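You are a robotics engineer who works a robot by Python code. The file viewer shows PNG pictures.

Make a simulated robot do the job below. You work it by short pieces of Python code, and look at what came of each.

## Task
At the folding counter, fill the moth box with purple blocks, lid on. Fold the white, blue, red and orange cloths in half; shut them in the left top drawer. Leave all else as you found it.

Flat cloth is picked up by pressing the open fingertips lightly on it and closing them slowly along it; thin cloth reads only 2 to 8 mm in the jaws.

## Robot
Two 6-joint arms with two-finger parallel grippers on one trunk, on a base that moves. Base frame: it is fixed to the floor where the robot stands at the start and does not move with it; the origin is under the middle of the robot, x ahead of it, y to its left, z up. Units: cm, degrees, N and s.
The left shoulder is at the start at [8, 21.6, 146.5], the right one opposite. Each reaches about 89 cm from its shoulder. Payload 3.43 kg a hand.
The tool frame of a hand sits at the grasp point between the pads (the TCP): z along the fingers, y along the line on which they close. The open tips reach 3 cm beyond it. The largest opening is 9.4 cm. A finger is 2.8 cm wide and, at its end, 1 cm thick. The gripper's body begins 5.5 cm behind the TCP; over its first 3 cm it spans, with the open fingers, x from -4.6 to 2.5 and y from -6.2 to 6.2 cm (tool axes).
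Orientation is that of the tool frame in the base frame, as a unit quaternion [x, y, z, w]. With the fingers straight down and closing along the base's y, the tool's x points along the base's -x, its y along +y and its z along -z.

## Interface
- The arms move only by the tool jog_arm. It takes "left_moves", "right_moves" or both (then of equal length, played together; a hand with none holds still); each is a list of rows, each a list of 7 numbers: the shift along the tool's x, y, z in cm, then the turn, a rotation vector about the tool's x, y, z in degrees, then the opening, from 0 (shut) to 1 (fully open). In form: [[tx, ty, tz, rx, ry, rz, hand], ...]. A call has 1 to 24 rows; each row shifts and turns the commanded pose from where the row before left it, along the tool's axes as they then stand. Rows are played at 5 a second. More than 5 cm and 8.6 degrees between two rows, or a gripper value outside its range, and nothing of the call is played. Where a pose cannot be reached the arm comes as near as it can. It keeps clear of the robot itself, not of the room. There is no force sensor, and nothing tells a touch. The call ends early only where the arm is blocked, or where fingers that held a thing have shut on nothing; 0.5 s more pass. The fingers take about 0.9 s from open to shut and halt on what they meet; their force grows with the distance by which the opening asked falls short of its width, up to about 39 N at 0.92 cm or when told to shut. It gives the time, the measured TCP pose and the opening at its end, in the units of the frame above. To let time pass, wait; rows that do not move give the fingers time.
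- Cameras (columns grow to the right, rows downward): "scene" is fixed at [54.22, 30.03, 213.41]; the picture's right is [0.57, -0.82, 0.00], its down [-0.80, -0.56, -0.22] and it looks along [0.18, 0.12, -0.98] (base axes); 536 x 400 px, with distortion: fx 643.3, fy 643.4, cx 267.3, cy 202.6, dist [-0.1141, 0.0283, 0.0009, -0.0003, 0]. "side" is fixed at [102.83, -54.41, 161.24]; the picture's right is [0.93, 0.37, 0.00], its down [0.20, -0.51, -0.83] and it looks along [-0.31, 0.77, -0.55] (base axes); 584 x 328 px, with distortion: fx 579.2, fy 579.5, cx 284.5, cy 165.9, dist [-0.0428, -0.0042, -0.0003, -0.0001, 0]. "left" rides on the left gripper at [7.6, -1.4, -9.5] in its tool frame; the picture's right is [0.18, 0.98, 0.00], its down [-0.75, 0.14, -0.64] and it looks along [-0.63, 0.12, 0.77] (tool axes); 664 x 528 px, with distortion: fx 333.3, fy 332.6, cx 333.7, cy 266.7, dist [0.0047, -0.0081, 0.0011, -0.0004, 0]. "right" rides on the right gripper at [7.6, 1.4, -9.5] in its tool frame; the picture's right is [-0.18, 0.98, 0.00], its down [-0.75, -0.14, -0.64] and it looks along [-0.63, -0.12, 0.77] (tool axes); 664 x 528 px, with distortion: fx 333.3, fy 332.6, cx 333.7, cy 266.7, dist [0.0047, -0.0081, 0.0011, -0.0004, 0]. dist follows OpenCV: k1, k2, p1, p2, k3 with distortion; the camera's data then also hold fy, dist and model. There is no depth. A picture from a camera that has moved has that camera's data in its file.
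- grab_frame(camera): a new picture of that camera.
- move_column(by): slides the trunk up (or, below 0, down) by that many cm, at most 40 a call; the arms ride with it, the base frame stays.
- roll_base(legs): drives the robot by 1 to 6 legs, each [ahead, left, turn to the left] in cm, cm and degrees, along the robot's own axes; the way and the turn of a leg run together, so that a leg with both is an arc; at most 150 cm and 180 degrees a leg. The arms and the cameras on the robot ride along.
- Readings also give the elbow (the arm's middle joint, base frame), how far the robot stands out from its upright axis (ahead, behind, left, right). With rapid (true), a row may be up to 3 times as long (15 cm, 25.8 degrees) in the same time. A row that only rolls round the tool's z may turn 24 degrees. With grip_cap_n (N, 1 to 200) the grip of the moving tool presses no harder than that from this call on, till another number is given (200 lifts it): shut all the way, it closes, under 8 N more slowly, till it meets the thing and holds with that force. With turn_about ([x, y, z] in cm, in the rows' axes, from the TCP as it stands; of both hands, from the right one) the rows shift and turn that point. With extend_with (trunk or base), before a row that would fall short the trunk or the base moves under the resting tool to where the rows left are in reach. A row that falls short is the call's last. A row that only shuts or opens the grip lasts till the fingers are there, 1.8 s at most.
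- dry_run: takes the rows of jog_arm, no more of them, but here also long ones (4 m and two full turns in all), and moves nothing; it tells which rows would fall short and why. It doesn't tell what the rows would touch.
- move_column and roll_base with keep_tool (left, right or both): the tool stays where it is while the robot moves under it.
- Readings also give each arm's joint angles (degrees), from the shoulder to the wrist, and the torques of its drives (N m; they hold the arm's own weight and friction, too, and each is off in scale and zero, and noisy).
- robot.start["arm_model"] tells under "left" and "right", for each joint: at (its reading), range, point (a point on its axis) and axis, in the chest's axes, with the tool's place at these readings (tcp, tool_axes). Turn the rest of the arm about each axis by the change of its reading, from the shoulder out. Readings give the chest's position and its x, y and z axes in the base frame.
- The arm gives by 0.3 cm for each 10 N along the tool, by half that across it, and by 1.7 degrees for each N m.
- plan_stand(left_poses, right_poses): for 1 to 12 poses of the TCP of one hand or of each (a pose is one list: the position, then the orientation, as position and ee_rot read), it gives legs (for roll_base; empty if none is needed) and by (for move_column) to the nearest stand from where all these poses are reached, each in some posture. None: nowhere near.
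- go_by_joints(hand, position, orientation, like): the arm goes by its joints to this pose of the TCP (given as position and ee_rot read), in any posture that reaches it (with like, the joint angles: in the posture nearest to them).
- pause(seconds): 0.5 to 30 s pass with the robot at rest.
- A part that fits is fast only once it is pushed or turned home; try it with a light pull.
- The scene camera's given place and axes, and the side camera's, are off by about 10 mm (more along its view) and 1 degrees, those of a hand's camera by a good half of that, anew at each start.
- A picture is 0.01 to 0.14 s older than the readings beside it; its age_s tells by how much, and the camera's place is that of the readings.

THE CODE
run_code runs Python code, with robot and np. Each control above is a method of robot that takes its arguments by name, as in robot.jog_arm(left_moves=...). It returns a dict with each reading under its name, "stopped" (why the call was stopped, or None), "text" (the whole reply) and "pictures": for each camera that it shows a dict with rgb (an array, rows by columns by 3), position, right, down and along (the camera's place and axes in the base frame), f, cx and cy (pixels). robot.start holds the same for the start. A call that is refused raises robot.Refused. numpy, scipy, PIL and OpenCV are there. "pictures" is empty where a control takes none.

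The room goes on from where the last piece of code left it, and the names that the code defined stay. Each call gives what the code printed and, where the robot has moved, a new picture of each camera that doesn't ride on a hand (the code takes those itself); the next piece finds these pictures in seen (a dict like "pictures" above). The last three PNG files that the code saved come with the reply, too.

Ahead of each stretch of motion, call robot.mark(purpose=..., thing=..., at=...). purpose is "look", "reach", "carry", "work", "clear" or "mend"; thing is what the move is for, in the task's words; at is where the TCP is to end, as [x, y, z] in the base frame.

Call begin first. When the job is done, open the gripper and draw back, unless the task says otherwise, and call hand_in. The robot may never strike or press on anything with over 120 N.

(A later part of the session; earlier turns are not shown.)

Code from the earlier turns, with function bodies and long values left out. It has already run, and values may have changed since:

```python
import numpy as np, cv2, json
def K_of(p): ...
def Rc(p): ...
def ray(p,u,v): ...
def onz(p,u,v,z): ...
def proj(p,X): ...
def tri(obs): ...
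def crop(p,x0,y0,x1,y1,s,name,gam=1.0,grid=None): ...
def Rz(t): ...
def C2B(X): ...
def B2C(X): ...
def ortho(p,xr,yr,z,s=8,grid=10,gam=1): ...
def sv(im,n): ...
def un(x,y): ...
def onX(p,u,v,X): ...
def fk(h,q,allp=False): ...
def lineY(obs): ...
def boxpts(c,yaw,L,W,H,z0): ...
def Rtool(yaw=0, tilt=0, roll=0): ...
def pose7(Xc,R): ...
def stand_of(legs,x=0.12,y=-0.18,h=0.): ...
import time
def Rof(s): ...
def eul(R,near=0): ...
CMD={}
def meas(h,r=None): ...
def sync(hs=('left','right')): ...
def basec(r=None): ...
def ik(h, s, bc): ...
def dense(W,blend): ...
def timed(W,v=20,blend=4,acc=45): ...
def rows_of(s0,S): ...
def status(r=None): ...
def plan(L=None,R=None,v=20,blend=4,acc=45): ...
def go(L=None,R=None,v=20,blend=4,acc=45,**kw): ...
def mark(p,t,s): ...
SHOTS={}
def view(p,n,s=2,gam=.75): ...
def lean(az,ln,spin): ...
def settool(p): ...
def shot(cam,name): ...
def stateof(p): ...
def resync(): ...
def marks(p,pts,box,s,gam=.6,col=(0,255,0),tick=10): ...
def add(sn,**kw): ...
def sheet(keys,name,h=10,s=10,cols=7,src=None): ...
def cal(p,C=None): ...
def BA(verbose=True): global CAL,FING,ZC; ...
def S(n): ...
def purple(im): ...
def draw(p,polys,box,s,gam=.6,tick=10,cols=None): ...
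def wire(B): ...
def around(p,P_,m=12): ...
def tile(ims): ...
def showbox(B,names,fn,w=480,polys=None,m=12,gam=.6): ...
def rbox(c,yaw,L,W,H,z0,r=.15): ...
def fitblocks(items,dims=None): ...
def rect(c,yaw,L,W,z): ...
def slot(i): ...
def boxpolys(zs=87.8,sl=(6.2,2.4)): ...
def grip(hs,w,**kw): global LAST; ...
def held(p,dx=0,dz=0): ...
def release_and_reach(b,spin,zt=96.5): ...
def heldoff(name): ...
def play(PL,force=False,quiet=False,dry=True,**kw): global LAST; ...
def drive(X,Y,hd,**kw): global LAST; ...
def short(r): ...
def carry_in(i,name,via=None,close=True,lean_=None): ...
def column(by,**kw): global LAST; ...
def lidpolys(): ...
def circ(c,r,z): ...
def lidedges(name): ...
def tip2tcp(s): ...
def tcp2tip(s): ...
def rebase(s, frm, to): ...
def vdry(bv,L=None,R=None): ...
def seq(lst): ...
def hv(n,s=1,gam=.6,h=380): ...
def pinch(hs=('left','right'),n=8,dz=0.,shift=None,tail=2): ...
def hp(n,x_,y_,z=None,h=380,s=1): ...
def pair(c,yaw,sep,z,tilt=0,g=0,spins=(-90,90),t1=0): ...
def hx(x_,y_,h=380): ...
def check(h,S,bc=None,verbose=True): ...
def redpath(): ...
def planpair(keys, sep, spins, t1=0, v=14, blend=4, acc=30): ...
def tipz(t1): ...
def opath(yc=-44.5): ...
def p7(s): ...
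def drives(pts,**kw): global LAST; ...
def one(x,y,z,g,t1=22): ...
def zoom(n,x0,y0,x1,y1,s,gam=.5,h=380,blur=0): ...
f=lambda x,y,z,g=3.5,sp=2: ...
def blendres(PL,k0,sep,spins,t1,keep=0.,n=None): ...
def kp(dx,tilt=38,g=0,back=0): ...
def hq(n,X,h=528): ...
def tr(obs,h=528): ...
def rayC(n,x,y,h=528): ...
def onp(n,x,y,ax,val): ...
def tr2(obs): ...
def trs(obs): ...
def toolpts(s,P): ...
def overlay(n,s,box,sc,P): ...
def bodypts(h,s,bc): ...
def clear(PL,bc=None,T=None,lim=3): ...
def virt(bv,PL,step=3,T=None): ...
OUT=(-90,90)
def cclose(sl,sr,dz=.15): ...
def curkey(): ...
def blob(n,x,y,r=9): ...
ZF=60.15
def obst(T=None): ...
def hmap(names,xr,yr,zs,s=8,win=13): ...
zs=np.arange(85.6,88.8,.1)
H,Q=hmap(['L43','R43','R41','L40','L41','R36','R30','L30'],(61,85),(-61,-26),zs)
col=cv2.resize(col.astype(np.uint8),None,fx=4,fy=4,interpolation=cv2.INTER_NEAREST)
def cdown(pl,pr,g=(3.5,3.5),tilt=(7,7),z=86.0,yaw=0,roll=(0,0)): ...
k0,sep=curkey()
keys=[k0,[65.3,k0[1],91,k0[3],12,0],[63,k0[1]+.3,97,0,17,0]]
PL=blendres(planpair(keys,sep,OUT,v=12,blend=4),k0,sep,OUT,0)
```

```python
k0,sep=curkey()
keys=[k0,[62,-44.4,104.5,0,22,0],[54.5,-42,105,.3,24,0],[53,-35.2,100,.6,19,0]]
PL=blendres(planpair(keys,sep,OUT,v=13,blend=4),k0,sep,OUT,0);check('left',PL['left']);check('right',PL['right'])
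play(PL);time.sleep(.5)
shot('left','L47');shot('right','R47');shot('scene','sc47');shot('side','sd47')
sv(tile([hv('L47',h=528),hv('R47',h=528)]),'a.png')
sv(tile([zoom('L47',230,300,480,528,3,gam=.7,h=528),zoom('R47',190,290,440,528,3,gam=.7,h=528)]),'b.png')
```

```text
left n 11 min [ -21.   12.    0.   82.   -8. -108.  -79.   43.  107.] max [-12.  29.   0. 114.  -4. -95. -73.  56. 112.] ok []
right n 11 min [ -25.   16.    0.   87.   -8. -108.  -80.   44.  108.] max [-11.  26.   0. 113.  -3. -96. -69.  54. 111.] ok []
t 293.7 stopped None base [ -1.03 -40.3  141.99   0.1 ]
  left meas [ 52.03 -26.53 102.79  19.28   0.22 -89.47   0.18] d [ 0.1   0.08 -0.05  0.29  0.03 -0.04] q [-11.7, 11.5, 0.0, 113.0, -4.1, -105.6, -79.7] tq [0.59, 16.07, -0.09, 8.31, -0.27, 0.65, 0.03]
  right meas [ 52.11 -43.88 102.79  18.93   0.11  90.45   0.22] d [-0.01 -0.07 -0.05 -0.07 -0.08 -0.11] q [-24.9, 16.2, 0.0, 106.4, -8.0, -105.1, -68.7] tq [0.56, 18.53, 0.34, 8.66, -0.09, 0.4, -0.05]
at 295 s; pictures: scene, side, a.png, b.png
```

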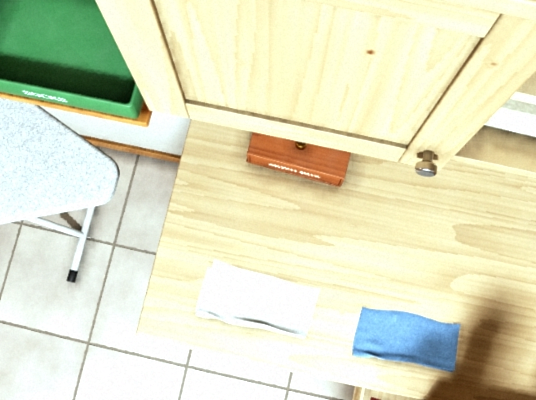

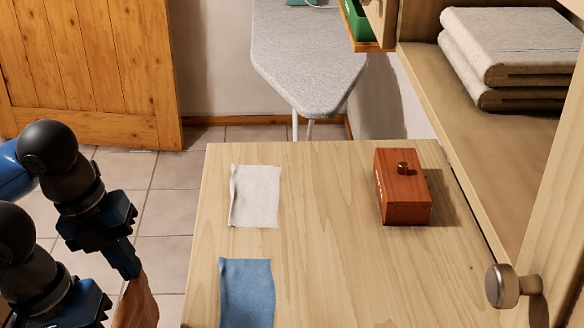

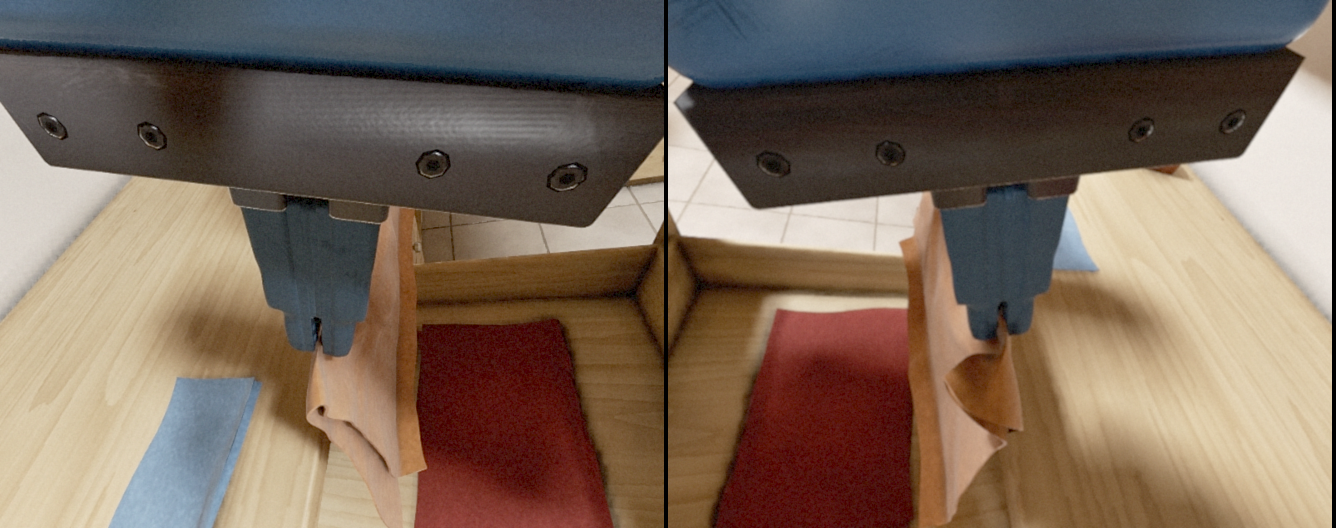

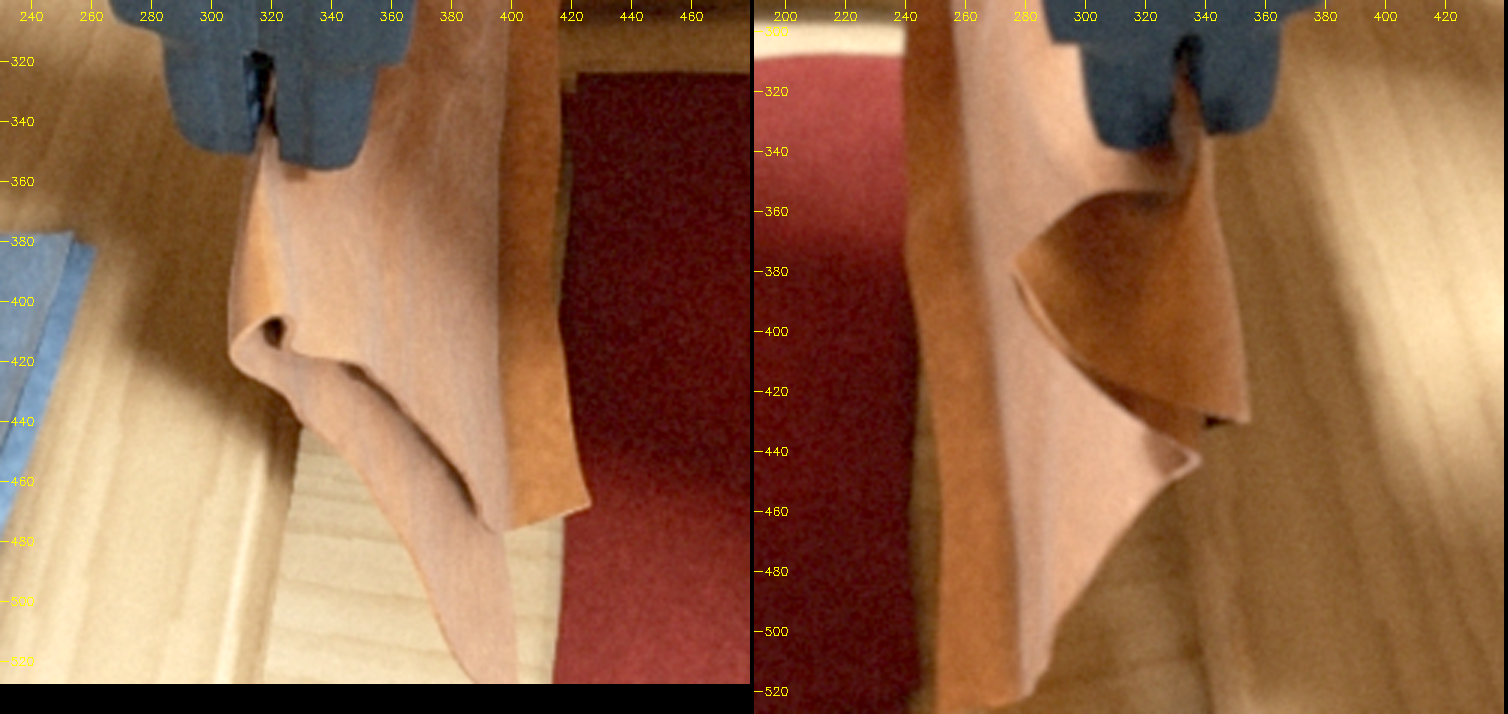

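```python
sv(tile([zoom('R47',200,180,320,330,6,gam=.7,h=528),zoom('L47',340,190,460,340,6,gam=.7,h=528)]),'a.png')
print('flap L corner',tr2([('L47',426,468),('R47',232,241)]))
print('hinge L',tr2([('L47',396,477),('R47',247,237)]))
for z in (84,85,86): print(z,'hinge R',onp('R47',281,520,2,z),'top L edge',onp('L47',390,527,2,z),onp('L47',402,527,2,z))
sv(marks(S('sd47'),[],(80,220,200,328),8,.6,tick=10),'b.png')
```

```text
flap L corner (array([ 50.85, -24.73,  83.46]), [0.08, 0.08])
hinge L (array([ 52.68, -23.89,  83.54]), [0.27, 0.27])
84 hinge R [ 54.14 -50.15  84.  ] top L edge [ 53.07 -21.03  84.  ] [ 52.31 -21.16  84.  ]
85 hinge R [ 53.91 -50.19  85.  ] top L edge [ 52.86 -20.99  85.  ] [ 52.13 -21.12  85.  ]
86 hinge R [ 53.68 -50.23  86.  ] top L edge [ 52.66 -20.95  86.  ] [ 51.96 -21.08  86.  ]
at 295 s; pictures: a.png, b.png
```

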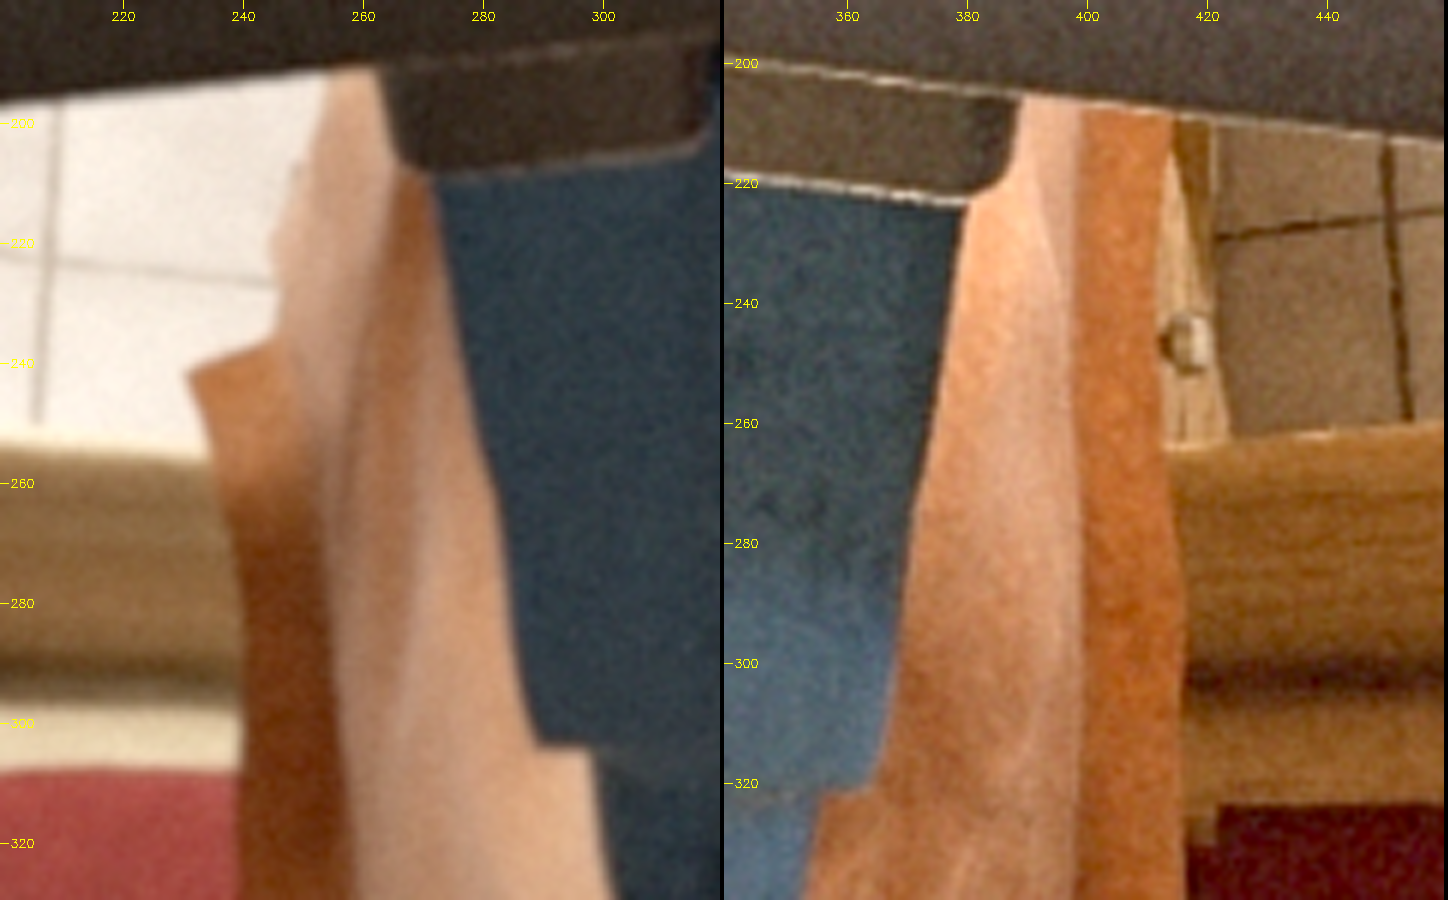

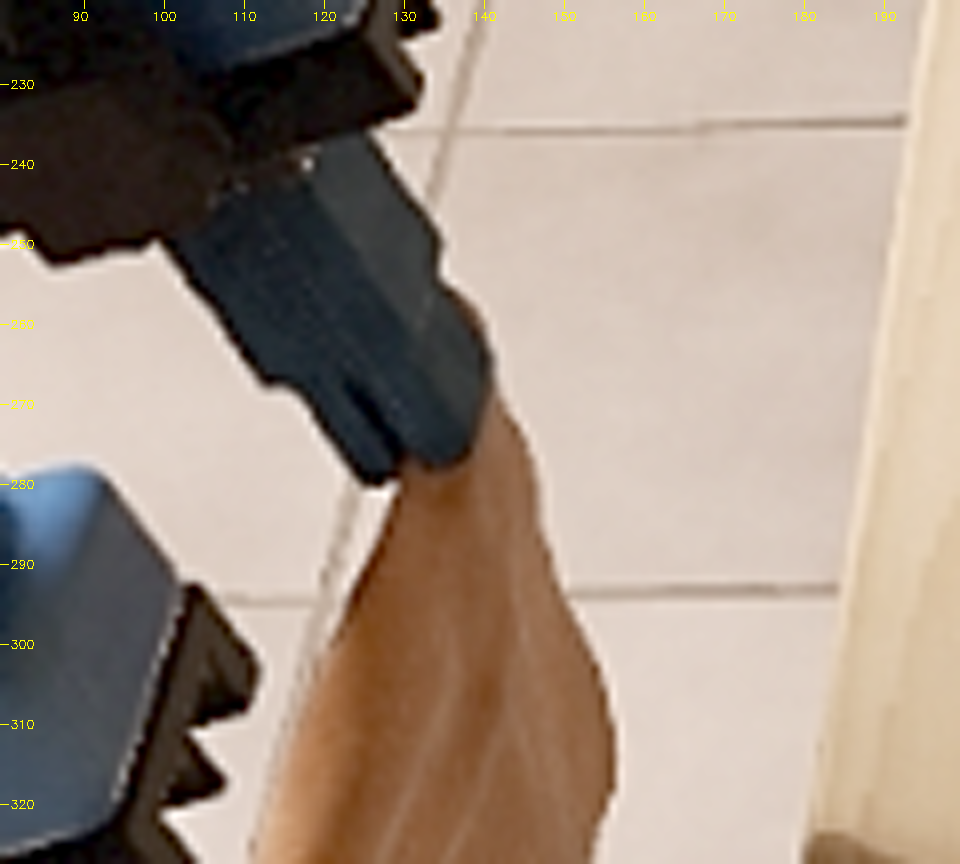

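```python
cand=[]
for n in SHOTS:
    p=SHOTS[n]
    if p['cam'] in CMD and list(SHOTS).index(n)<list(SHOTS).index('L22')+2:
        try:
            o=ortho(S(n),(100,118),(-42,2),ZC,s=2,grid=0).astype(float);m=(o[...,0]>1.7*o[...,2])&(o[...,0]>1.35*o[...,1])&(o[...,0]>25)
            cand.append((int(m.sum()),n))
        except Exception as e: pass
cand.sort(reverse=True);print(cand[:14])
ims=[ortho(S(n),(84,120),(-44,4),ZC,s=10,grid=5,gam=.55) for _,n in cand[:6]]
for im,(_,n) in zip(ims,cand): cv2.putText(im,n,(30,40),0,.8,(255,255,255),2)
sv(np.vstack([tile(ims[:3]),tile(ims[3:])]),'a.png')
sv(tile([ortho(S(n),(84,120),(-44,4),ZC,s=14,grid=5,gam=.7) for n in ('scene0','side0')]),'b.png')
```

```text
[(1761, 'R22'), (1450, 'R14'), (1397, 'L14'), (1090, 'L22'), (1043, 'L16'), (924, 'L11'), (920, 'L5'), (883, 'L19'), (781, 'R16'), (754, 'L21'), (687, 'R1'), (682, 'L15'), (655, 'R15'), (535, 'G5')]
at 295 s; pictures: a.png, b.png
```

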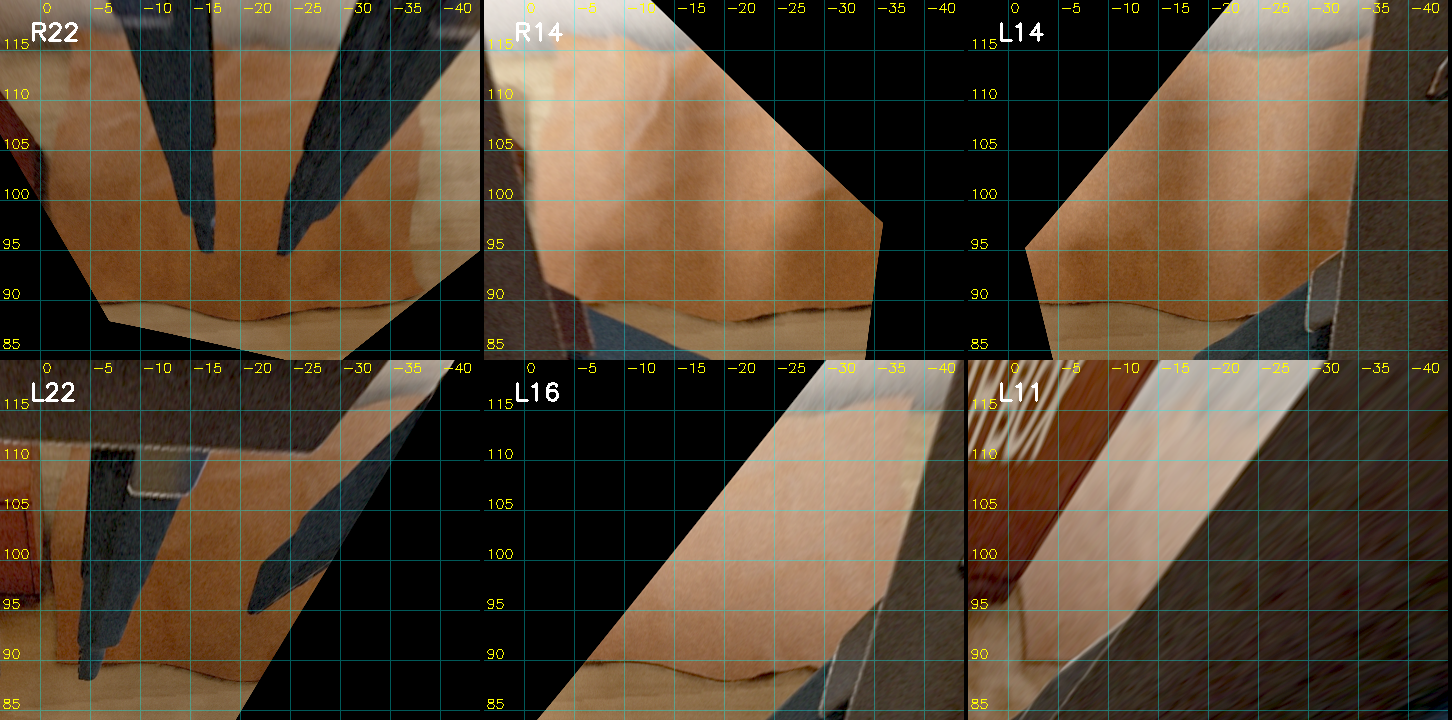

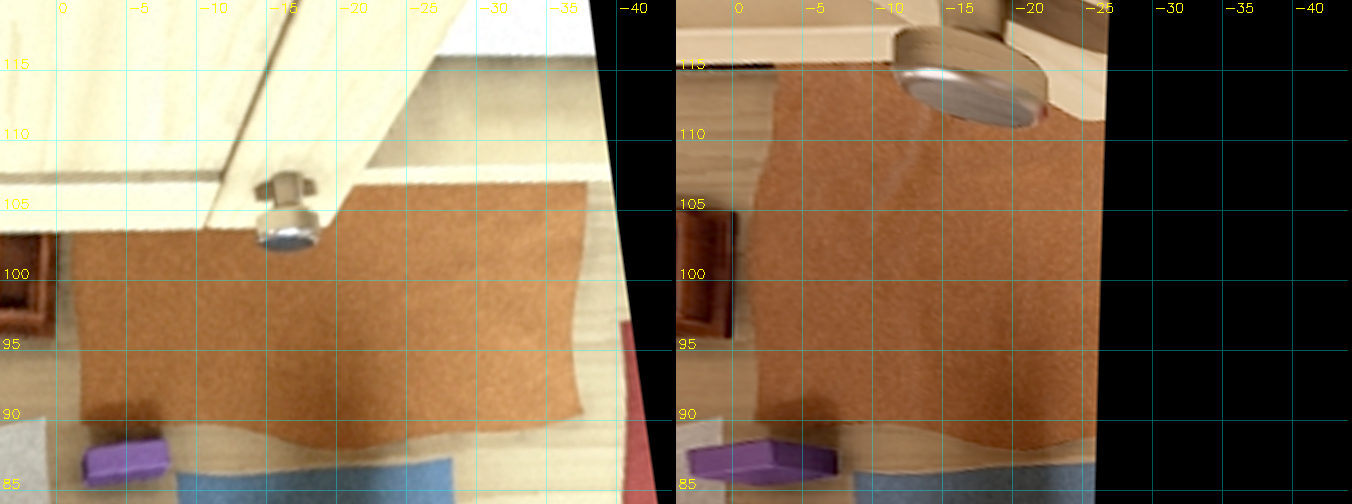

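```python
k0,sep=curkey()
keys=[k0,[39,-35,92,.6,15,0],[35.3,-35,80.3,.6,12,0],[53.3,-35,63.9,.6,14,0],[55.5,-35,62.7,.6,14,0]]
PL=blendres(planpair(keys,sep,OUT,v=[16,12,11,7],blend=[0,6,1.5,2,0]),k0,sep,OUT,0)
print(len(PL['left']));clear(PL);check('left',PL['left']);check('right',PL['right'])
print(np.array([tcp2tip(s) for s in PL['left']]).round(1)[:,[0,2]].T)
print(robot.dry_run(**{h+'_moves':rows_of(CMD[h],S_[:24]) for h,S_ in PL.items()})['text'][:300])
```

```text
25
  left {'wallL': (2.5, 24), 'floor': (2.3, 24)}
  right {'wallR': (2.5, 24), 'floor': (2.3, 24)}
left n 25 min [ -18.  -17.    0.   23.   -5. -106.  -79.   39.  106.] max [-11.  26.   0. 123.  -3. -36. -71.  68. 111.] BAD [(22, 'reach'), (23, 'reach'), (24, 'reach')]
right n 25 min [ -37.   -9.    0.   23.   -9. -105.  -69.   43.  106.] max [-25.  28.   0. 115.  -7. -39. -53.  68. 112.] BAD [(21, 'reach'), (22, 'reach'), (23, 'reach'), (24, 'reach')]
[[52.4 50.8 48.3 45.5 42.8 40.4 38.9 37.8 36.9 36.2 35.5 36.4 38.  39.6
  41.2 42.8 44.4 46.1 47.7 49.3 50.9 52.5 53.7 54.9 55.4]
 [99.7 98.8 97.4 95.8 94.1 92.1 90.1 88.  85.8 83.5 81.2 79.2 77.8 76.3
  74.8 73.4 71.9 70.4 68.9 67.5 66.  64.6 63.7 63.  62.7]]
left hand would fall short: row 23, 24 (row 23: the arm is stretched; short by 1.2 cm and 0.0 degrees; the last pose is in reach with the trunk moved by -10.0 cm; with extend_with the robot looks for a place from which the rows are in reach)
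right hand would fall short: row 22, 23, 24 (row 22: the a
at 297 s; pictures: scene, side
```

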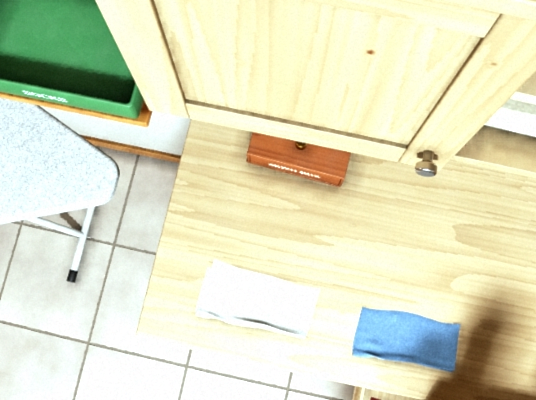

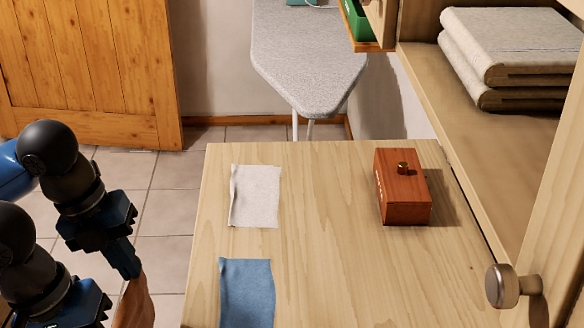

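```python
mark('carry','orange cloth',[54.8,-35,65.6])
column(-8)
k0,sep=curkey();print(k0,sep)
keys=[k0,[39,-35,87,.6,15,0],[35.3,-35,80.3,.6,12,0],[53.3,-35,63.9,.6,14,0],[55.5,-35,62.7,.6,14,0]]
PL=blendres(planpair(keys,sep,OUT,v=[15,11,11,7],blend=[0,5,1.5,2,0]),k0,sep,OUT,0)
print(len(PL['left']));clear(PL);check('left',PL['left']);check('right',PL['right'])
play(PL)
shot('left','L48');shot('right','R48')
sv(tile([hv('L48',h=528,gam=.5),hv('R48',h=528,gam=.5)]),'a.png')
sv(tile([ortho(S('L48'),(30,64),(-38,-14),ZF+1.2,s=20,grid=5,gam=.5),ortho(S('R48'),(30,64),(-56,-32),ZF+1.2,s=20,grid=5,gam=.5)]),'b.png')
```

```text
t 298.4 stopped None base [ -1.02 -40.3  133.98   0.1 ]
  left meas [ 52.02 -26.56  94.79  19.02   0.17 -89.56   0.18] d [0. 0. 0. 0. 0. 0.] q [-11.7, 11.6, 0.0, 112.9, -4.1, -105.8, -79.6] tq [0.64, 15.56, -0.03, 8.26, -0.2, 0.73, 0.12]
  right meas [ 52.1  -43.92  94.88  18.87   0.18  90.28   0.22] d [0. 0. 0. 0. 0. 0.] q [-24.8, 16.2, 0.0, 106.5, -8.0, -105.2, -68.8] tq [-0.34, 17.94, 0.29, 8.37, -0.15, 0.39, 0.03]
[]
[np.float64(53.05419527216058), np.float64(-35.26824891394212), np.float64(91.96278643557093), np.float64(0.0813769362893978), np.float64(19.044222843469058), np.float64(0.0)] 17.201778695688038
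23
  left {'wallL': (2.5, 22), 'floor': (2.3, 22)}
  right {'wallR': (2.5, 22), 'floor': (2.3, 22)}
left n 23 min [ -18.  -16.    0.   48.   -5. -106.  -79.   37.   98.] max [-10.  19.   0. 127.  -3. -54. -72.  65. 101.] ok []
right n 23 min [ -37.   -8.    0.   33.   -8. -107.  -68.   41.   98.] max [-23.  28.   0. 120.  -6. -49. -55.  67. 104.] ok []
t 304.1 stopped None base [ -1.03 -40.3  133.98   0.1 ]
  left meas [ 54.56 -26.26  65.67  13.57   0.01 -89.44   0.18] d [-0.13  0.14  0.06 -0.43 -0.14 -0.02] q [-10.1, 19.2, 0.0, 48.7, -3.0, -54.5, -78.0] tq [0.33, 18.11, -0.15, 8.38, -0.17, 0.28, 0.11]
  right meas [ 54.81 -43.61  65.54  13.92   0.16  91.06   0.22] d [-0.06 -0.   -0.07 -0.08  0.02  0.47] q [-22.9, 28.2, 0.0, 33.4, -6.9, -49.0, -64.1] tq [0.53, 23.2, -0.11, 7.65, -0.17, 0.34, 0.11]
at 304 s; pictures: scene, side, a.png, b.png
```

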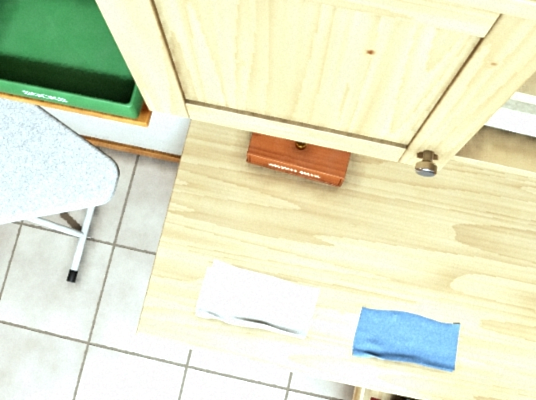

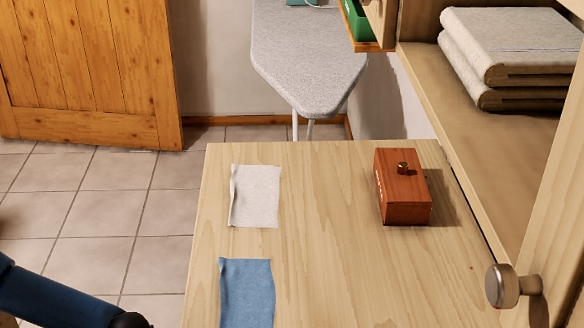

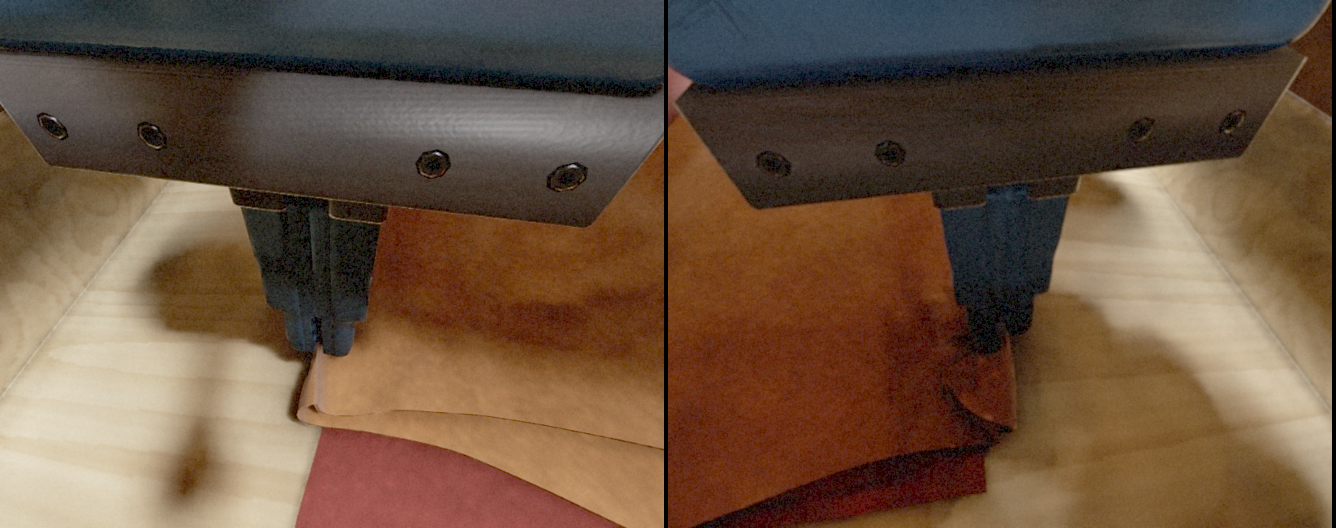

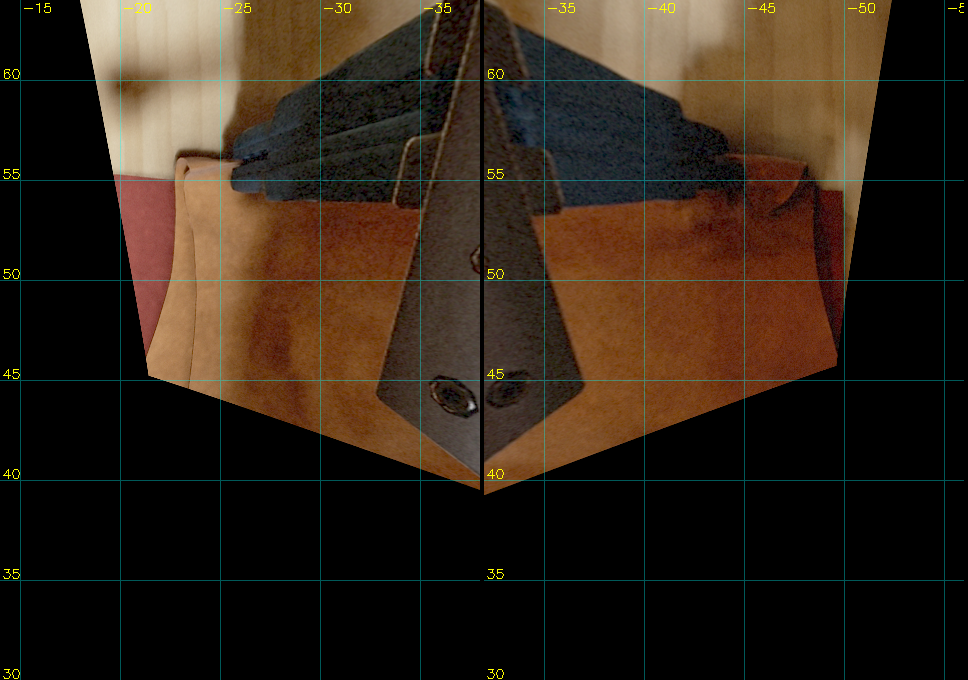

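```python
mark('clear','orange cloth',[42,-36,74])
grip(('left','right'),2.4)
k0,sep=curkey()
W=[pair([55.3,-35],.6,sep,66.5,14,3.0,OUT),pair([42,-36.3],.6,19,71.5,14,3.5,OUT)]
PL=plan(L=[w[0] for w in W],R=[w[1] for w in W],v=[10,18],blend=3);print(len(PL['left']));clear(PL)
play(PL)
shot('left','L49');shot('right','R49')
sv(tile([hv('L49',h=528,gam=.5),hv('R49',h=528,gam=.5)]),'a.png')
sv(tile([ortho(S('L49'),(30,64),(-38,-14),ZF+1.0,s=22,grid=5,gam=.5),ortho(S('R49'),(30,64),(-56,-32),ZF+1.0,s=22,grid=5,gam=.5)]),'b.png')
```

```text
grip [2.38, 2.45] t 304.8 None
8
  left {'counter': (2.1, 2), 'floor': (2.8, 0)}
  right {'counter': (2.1, 2), 'floor': (2.8, 0)}
t 307.1 stopped None base [ -1.01 -40.31 133.98   0.1 ]
  left meas [ 41.08 -26.64  74.41  13.93   0.09 -89.51   3.49] d [-0.1   0.17 -0.   -0.07 -0.05 -0.09] q [-15.3, -8.3, 0.0, 99.1, -3.8, -77.4, -73.9] tq [0.64, 8.71, -0.19, 8.79, -0.11, 0.33, 0.01]
  right meas [ 41.45 -45.89  74.38  13.85   0.25  90.95   3.42] d [ 0.07 -0.08 -0.03 -0.15  0.1   0.37] q [-28.2, -3.1, 0.0, 93.9, -6.5, -78.4, -62.1] tq [0.21, 11.86, -0.1, 9.51, -0.1, 0.21, 0.01]
at 307 s; pictures: scene, side, a.png, b.png
```

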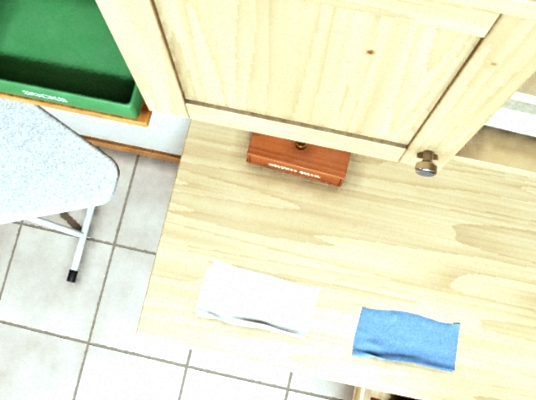

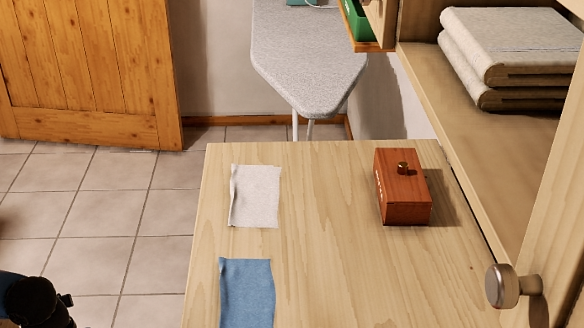

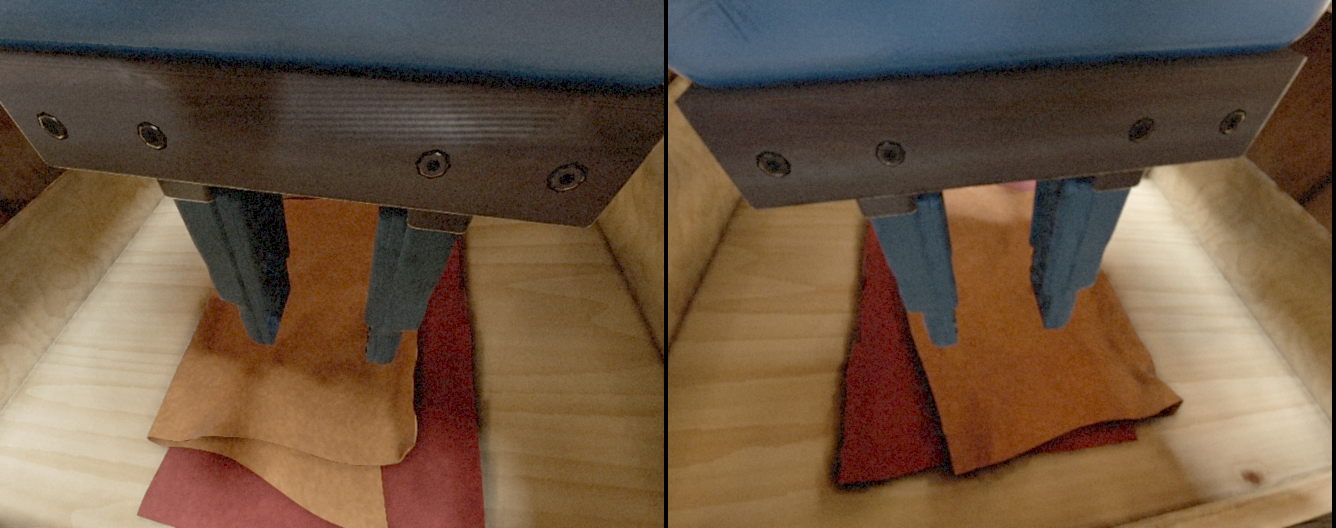

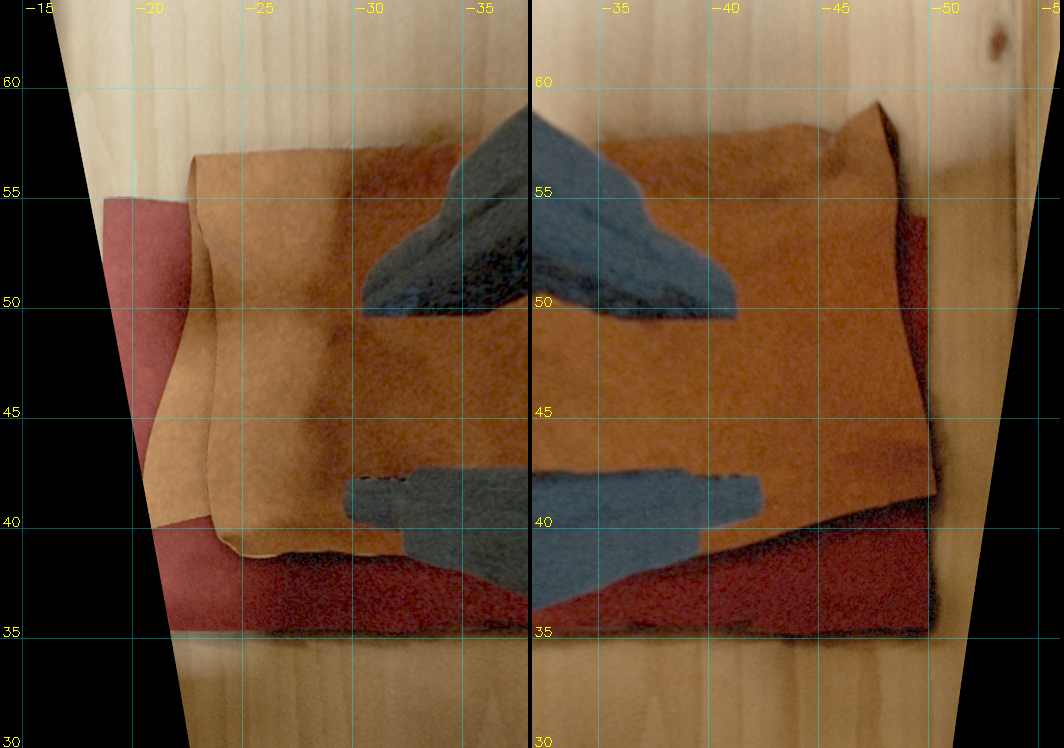

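```python
sv(tile([zoom('L49',330,330,480,528,4.5,gam=.6,h=528),zoom('R49',210,300,360,498,4.5,gam=.5,h=528)]),'a.png')
print(B2C(S('L49')['position']),B2C(S('R49')['position']))
sv(tile([zoom('L49',120,380,330,528,3.4,gam=.7,h=528),zoom('R49',340,320,550,468,3.4,gam=.5,h=528)]),'b.png')
```

```text
[ 37.44 -20.11  83.  ] [ 38.01 -53.27  83.24]
at 307 s; pictures: a.png, b.png
```

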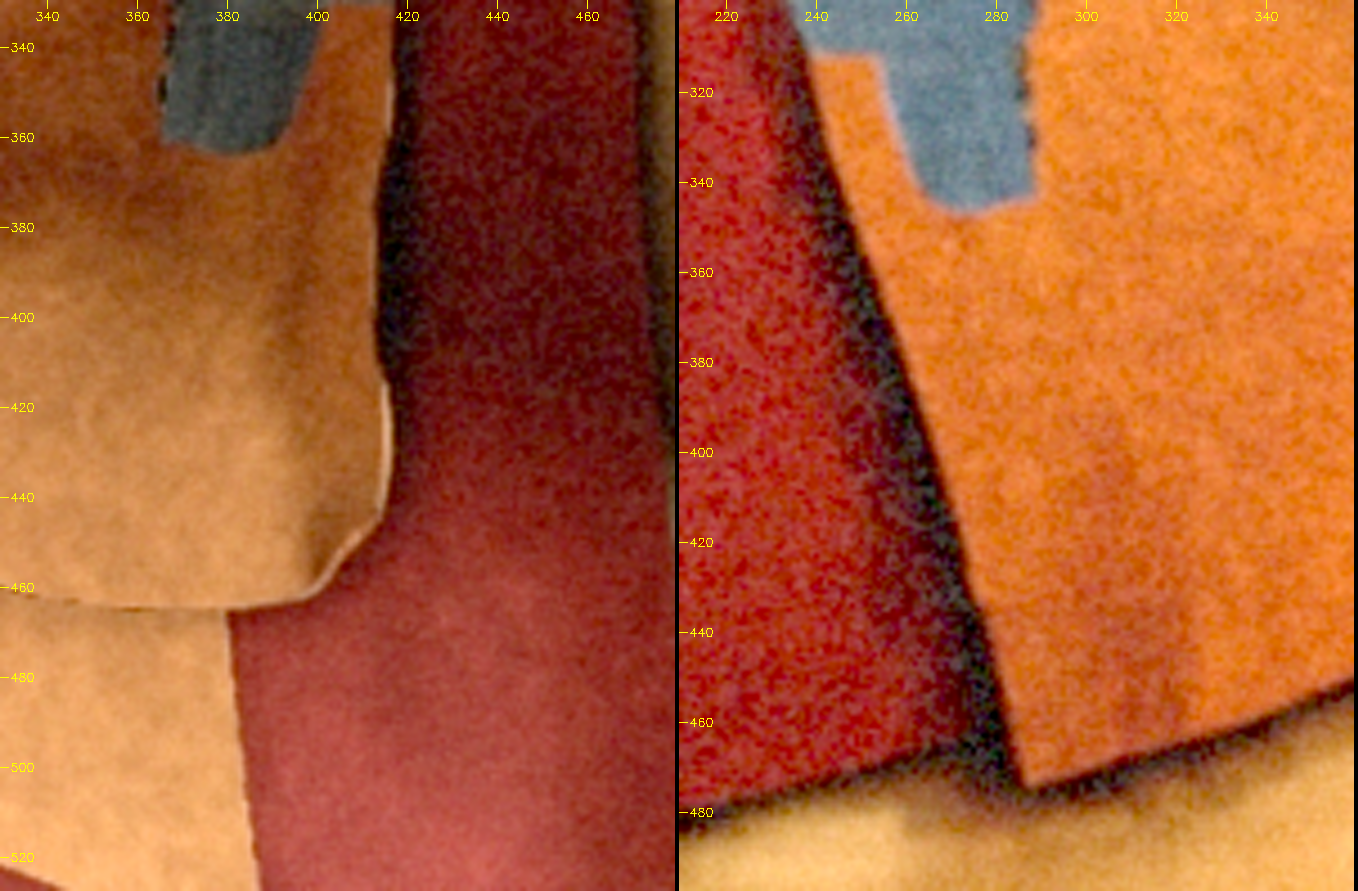

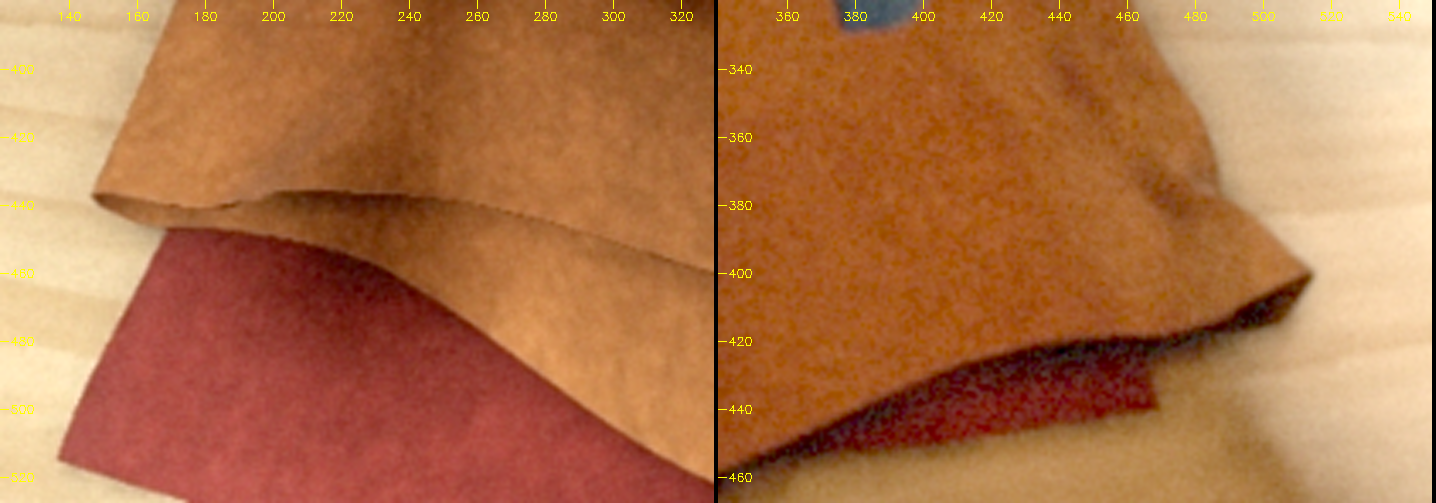

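```python
print(onp('L49',415,444,2,62.8),onp('L49',398,461,2,61.3),onp('R49',287,474,2,62.3),onp('R49',318,466,2,61.3))
mark('mend','orange cloth',[40,-37.5,64])
go(L=[tip2tcp([38.6,-26.4,66,8,0,-90+2,2.9])],R=[tip2tcp([41.3,-48.6,66,8,0,90+8,2.9])],v=14)
shot('left','L50');shot('right','R50')
sv(tile([hv('L50',h=528,gam=.5),hv('R50',h=528,gam=.5)]),'a.png')
sv(tile([zoom('L50',260,330,430,528,4.2,gam=.6,h=528),zoom('R50',240,300,410,498,4.2,gam=.5,h=528)]),'b.png')
```

```text
[ 38.61 -24.59  62.8 ] [ 39.6  -23.93  61.3 ] [ 41.38 -50.51  62.3 ] [ 43.37 -50.21  61.3 ]
t 308.6 stopped None base [ -1.03 -40.31 133.98   0.1 ]
  left meas [ 38.03 -26.25  68.98   8.05  -0.15 -88.12   2.88] d [-0.15  0.15  0.01  0.05 -0.15 -0.12] q [-14.9, -8.4, 0.0, 90.0, -2.0, -73.8, -73.0] tq [0.61, 7.76, -0.13, 8.81, -0.15, 0.22, 0.07]
  right meas [ 40.85 -48.67  68.93   8.01  -0.02  98.41   2.84] d [-0.03 -0.07 -0.04  0.01 -0.02  0.41] q [-23.0, -1.3, 0.0, 82.7, -3.3, -74.1, -74.6] tq [-0.24, 11.89, 0.43, 9.01, -0.14, 0.22, -0.08]
at 309 s; pictures: scene, side, a.png, b.png
```

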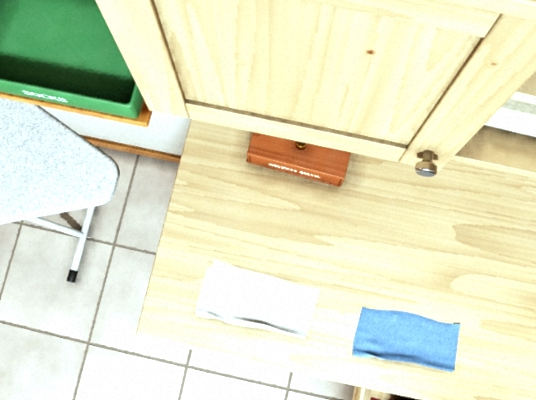

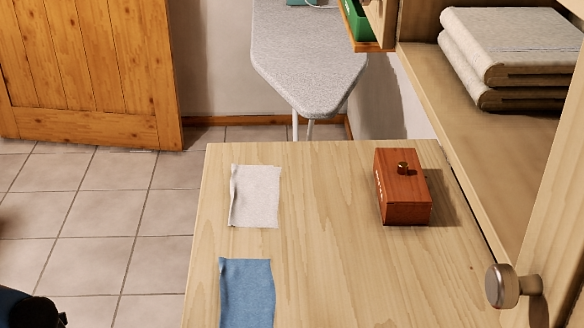

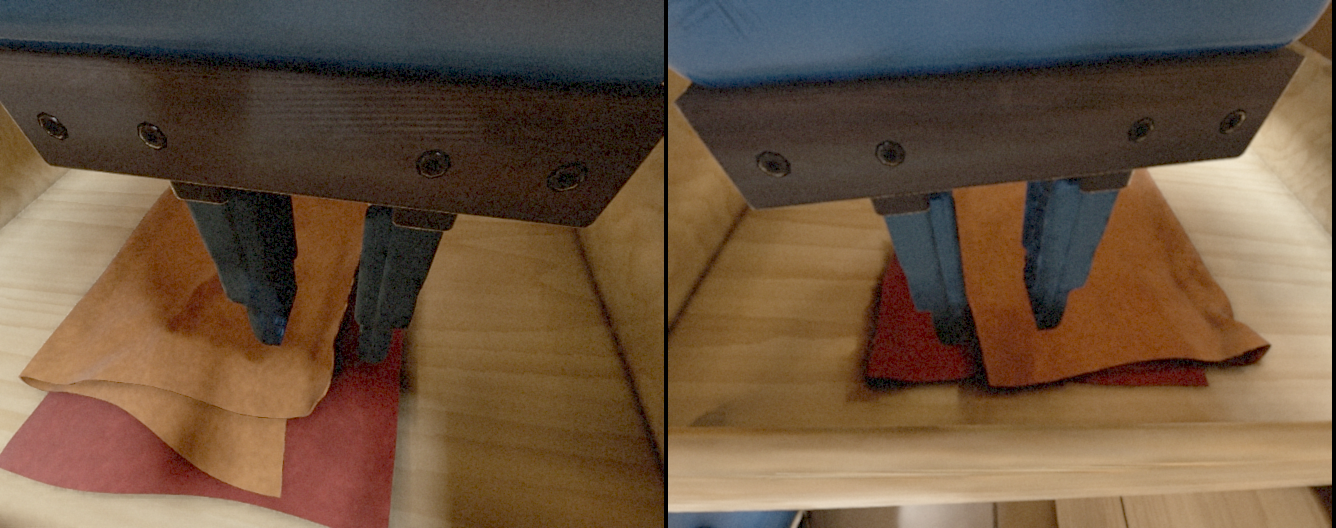

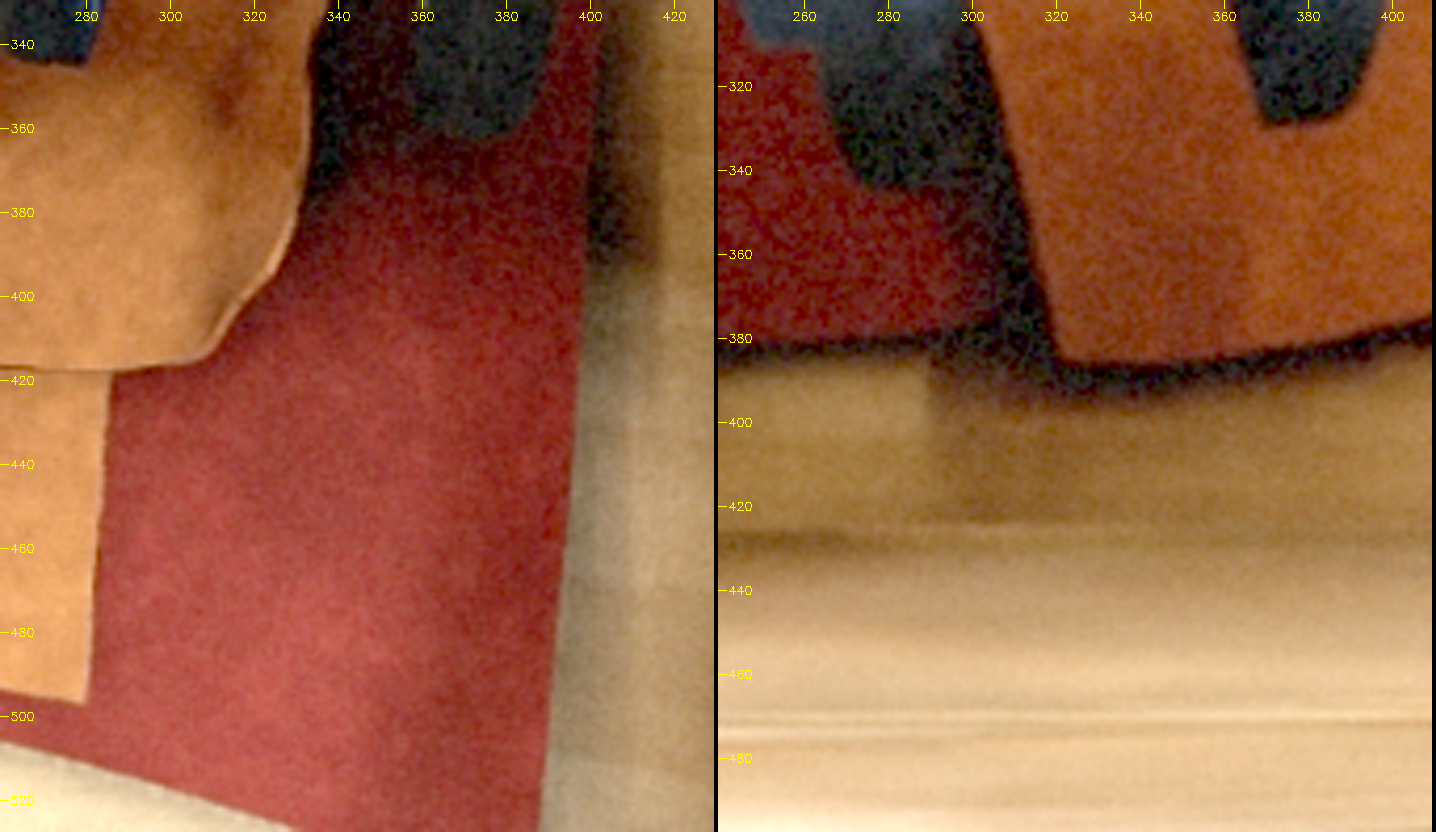

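```python
print('flap L',tr2([('L49',415,444),('L50',325,394)]))
print('hinge L',tr2([('L49',399,461),('L50',309,414)]))
print('flap R',tr2([('R49',287,474),('R50',321,385)]))
print('bottom L',onp('L50',280,497,2,60.8))
print('crease L',tr2([('L49',148,437),('L50',20,377)]),'crease R',tr2([('R49',514,400),('R50',602,346)]))
print('red',tr2([('L49',137,515),('L50',0,466)]),tr2([('R49',469,440),('R50',539,385)]))
for y in (340,360,380): print(onp('L50',333,y,2,62.6),onp('L50',312,y,2,61.3))
print(onp('R50',303,305,2,62.),onp('R50',312,345,2,62.),onp('R50',345,345,2,61.3),onp('R50',350,384,2,61.3))
```

```text
flap L (array([ 38.65, -24.68,  62.34]), [0.02, 0.02])
hinge L (array([ 39.58, -24.04,  60.82]), [0.02, 0.02])
flap R (array([ 41.49, -50.4 ,  61.47]), [0.02, 0.02])
bottom L [ 39.97 -20.54  60.8 ]
crease L (array([ 55.84, -22.72,  62.23]), [0.0, 0.0]) crease R (array([ 58.62, -47.91,  61.91]), [0.01, 0.01])
red (array([ 56.27, -18.64,  59.46]), [0.04, 0.04]) (array([ 54.61, -49.82,  60.38]), [0.03, 0.03])
[ 38.79 -27.28  62.6 ] [ 40.27 -27.76  61.3 ]
[ 38.57 -26.23  62.6 ] [ 39.98 -26.61  61.3 ]
[ 38.37 -25.26  62.6 ] [ 39.71 -25.56  61.3 ]
[ 40.44 -46.11  62.  ] [ 40.96 -48.52  62.  ] [ 42.87 -48.13  61.3 ] [ 43.   -50.27  61.3 ]
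at 309 s; pictures: none, as the robot has not moved
```

```python
mark('mend','orange cloth',[41,-37.5,64])
go(L=[tip2tcp([38.95,-26.4,61.12,4,0,-90-2,2.9])],R=[tip2tcp([41.8,-48.7,60.93,1,0,90+8,2.9])],v=7,acc=25)
shot('left','L51');shot('right','R51')
cclose((1.0,0),(1.1,.15),dz=0.)
shot('left','L52');shot('right','R52')
sv(tile([hv('L51',h=400,gam=.5),hv('R51',h=400,gam=.5)]),'a.png')
sv(tile([hv('L52',h=400,gam=.5),hv('R52',h=400,gam=.5)]),'b.png')
sv(tile([zoom('L52',240,150,400,310,4.4,gam=.6,h=400),zoom('R52',250,130,410,290,4.4,gam=.5,h=400,blur=.7)]),'c.png')
```

```text
t 310.3 stopped None base [ -1.05 -40.31 133.98   0.1 ]
  left meas [ 38.57 -26.23  64.12   3.88  -0.09 -91.89   2.88] d [-0.17  0.17  0.01 -0.12 -0.09  0.11] q [-13.9, -2.7, 0.0, 75.3, -0.9, -68.8, -77.7] tq [0.3, 8.85, -0.04, 8.51, -0.15, 0.15, 0.12]
  right meas [ 41.71 -48.74  63.93   1.22  -0.07  98.32   2.84] d [-0.04 -0.04  0.    0.22 -0.07  0.32] q [-20.8, 6.8, 0.0, 63.8, -0.5, -69.6, -77.2] tq [-0.04, 15.03, 0.69, 7.81, 0.0, 0.1, 0.05]
t 311.8 stopped None base [ -1.02 -40.3  133.98   0.1 ]
  left meas [ 39.63 -26.32  64.14   3.78  -0.16 -91.88   0.18] d [-0.11  0.08  0.03 -0.22 -0.16  0.12] q [-13.7, -1.0, 0.0, 73.5, -0.9, -68.8, -78.0] tq [0.87, 9.95, -0.04, 8.18, -0.11, 0.09, 0.05]
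  right meas [ 42.85 -48.59  63.87   0.64  -0.08  98.32   0.18] d [ 0.   -0.04 -0.06 -0.36 -0.08  0.32] q [-20.4, 9.3, 0.0, 60.6, -0.4, -69.2, -77.7] tq [0.21, 15.0, 0.46, 7.72, 0.08, 0.07, -0.02]
at 312 s; pictures: scene, side, a.png, b.png, c.png
```

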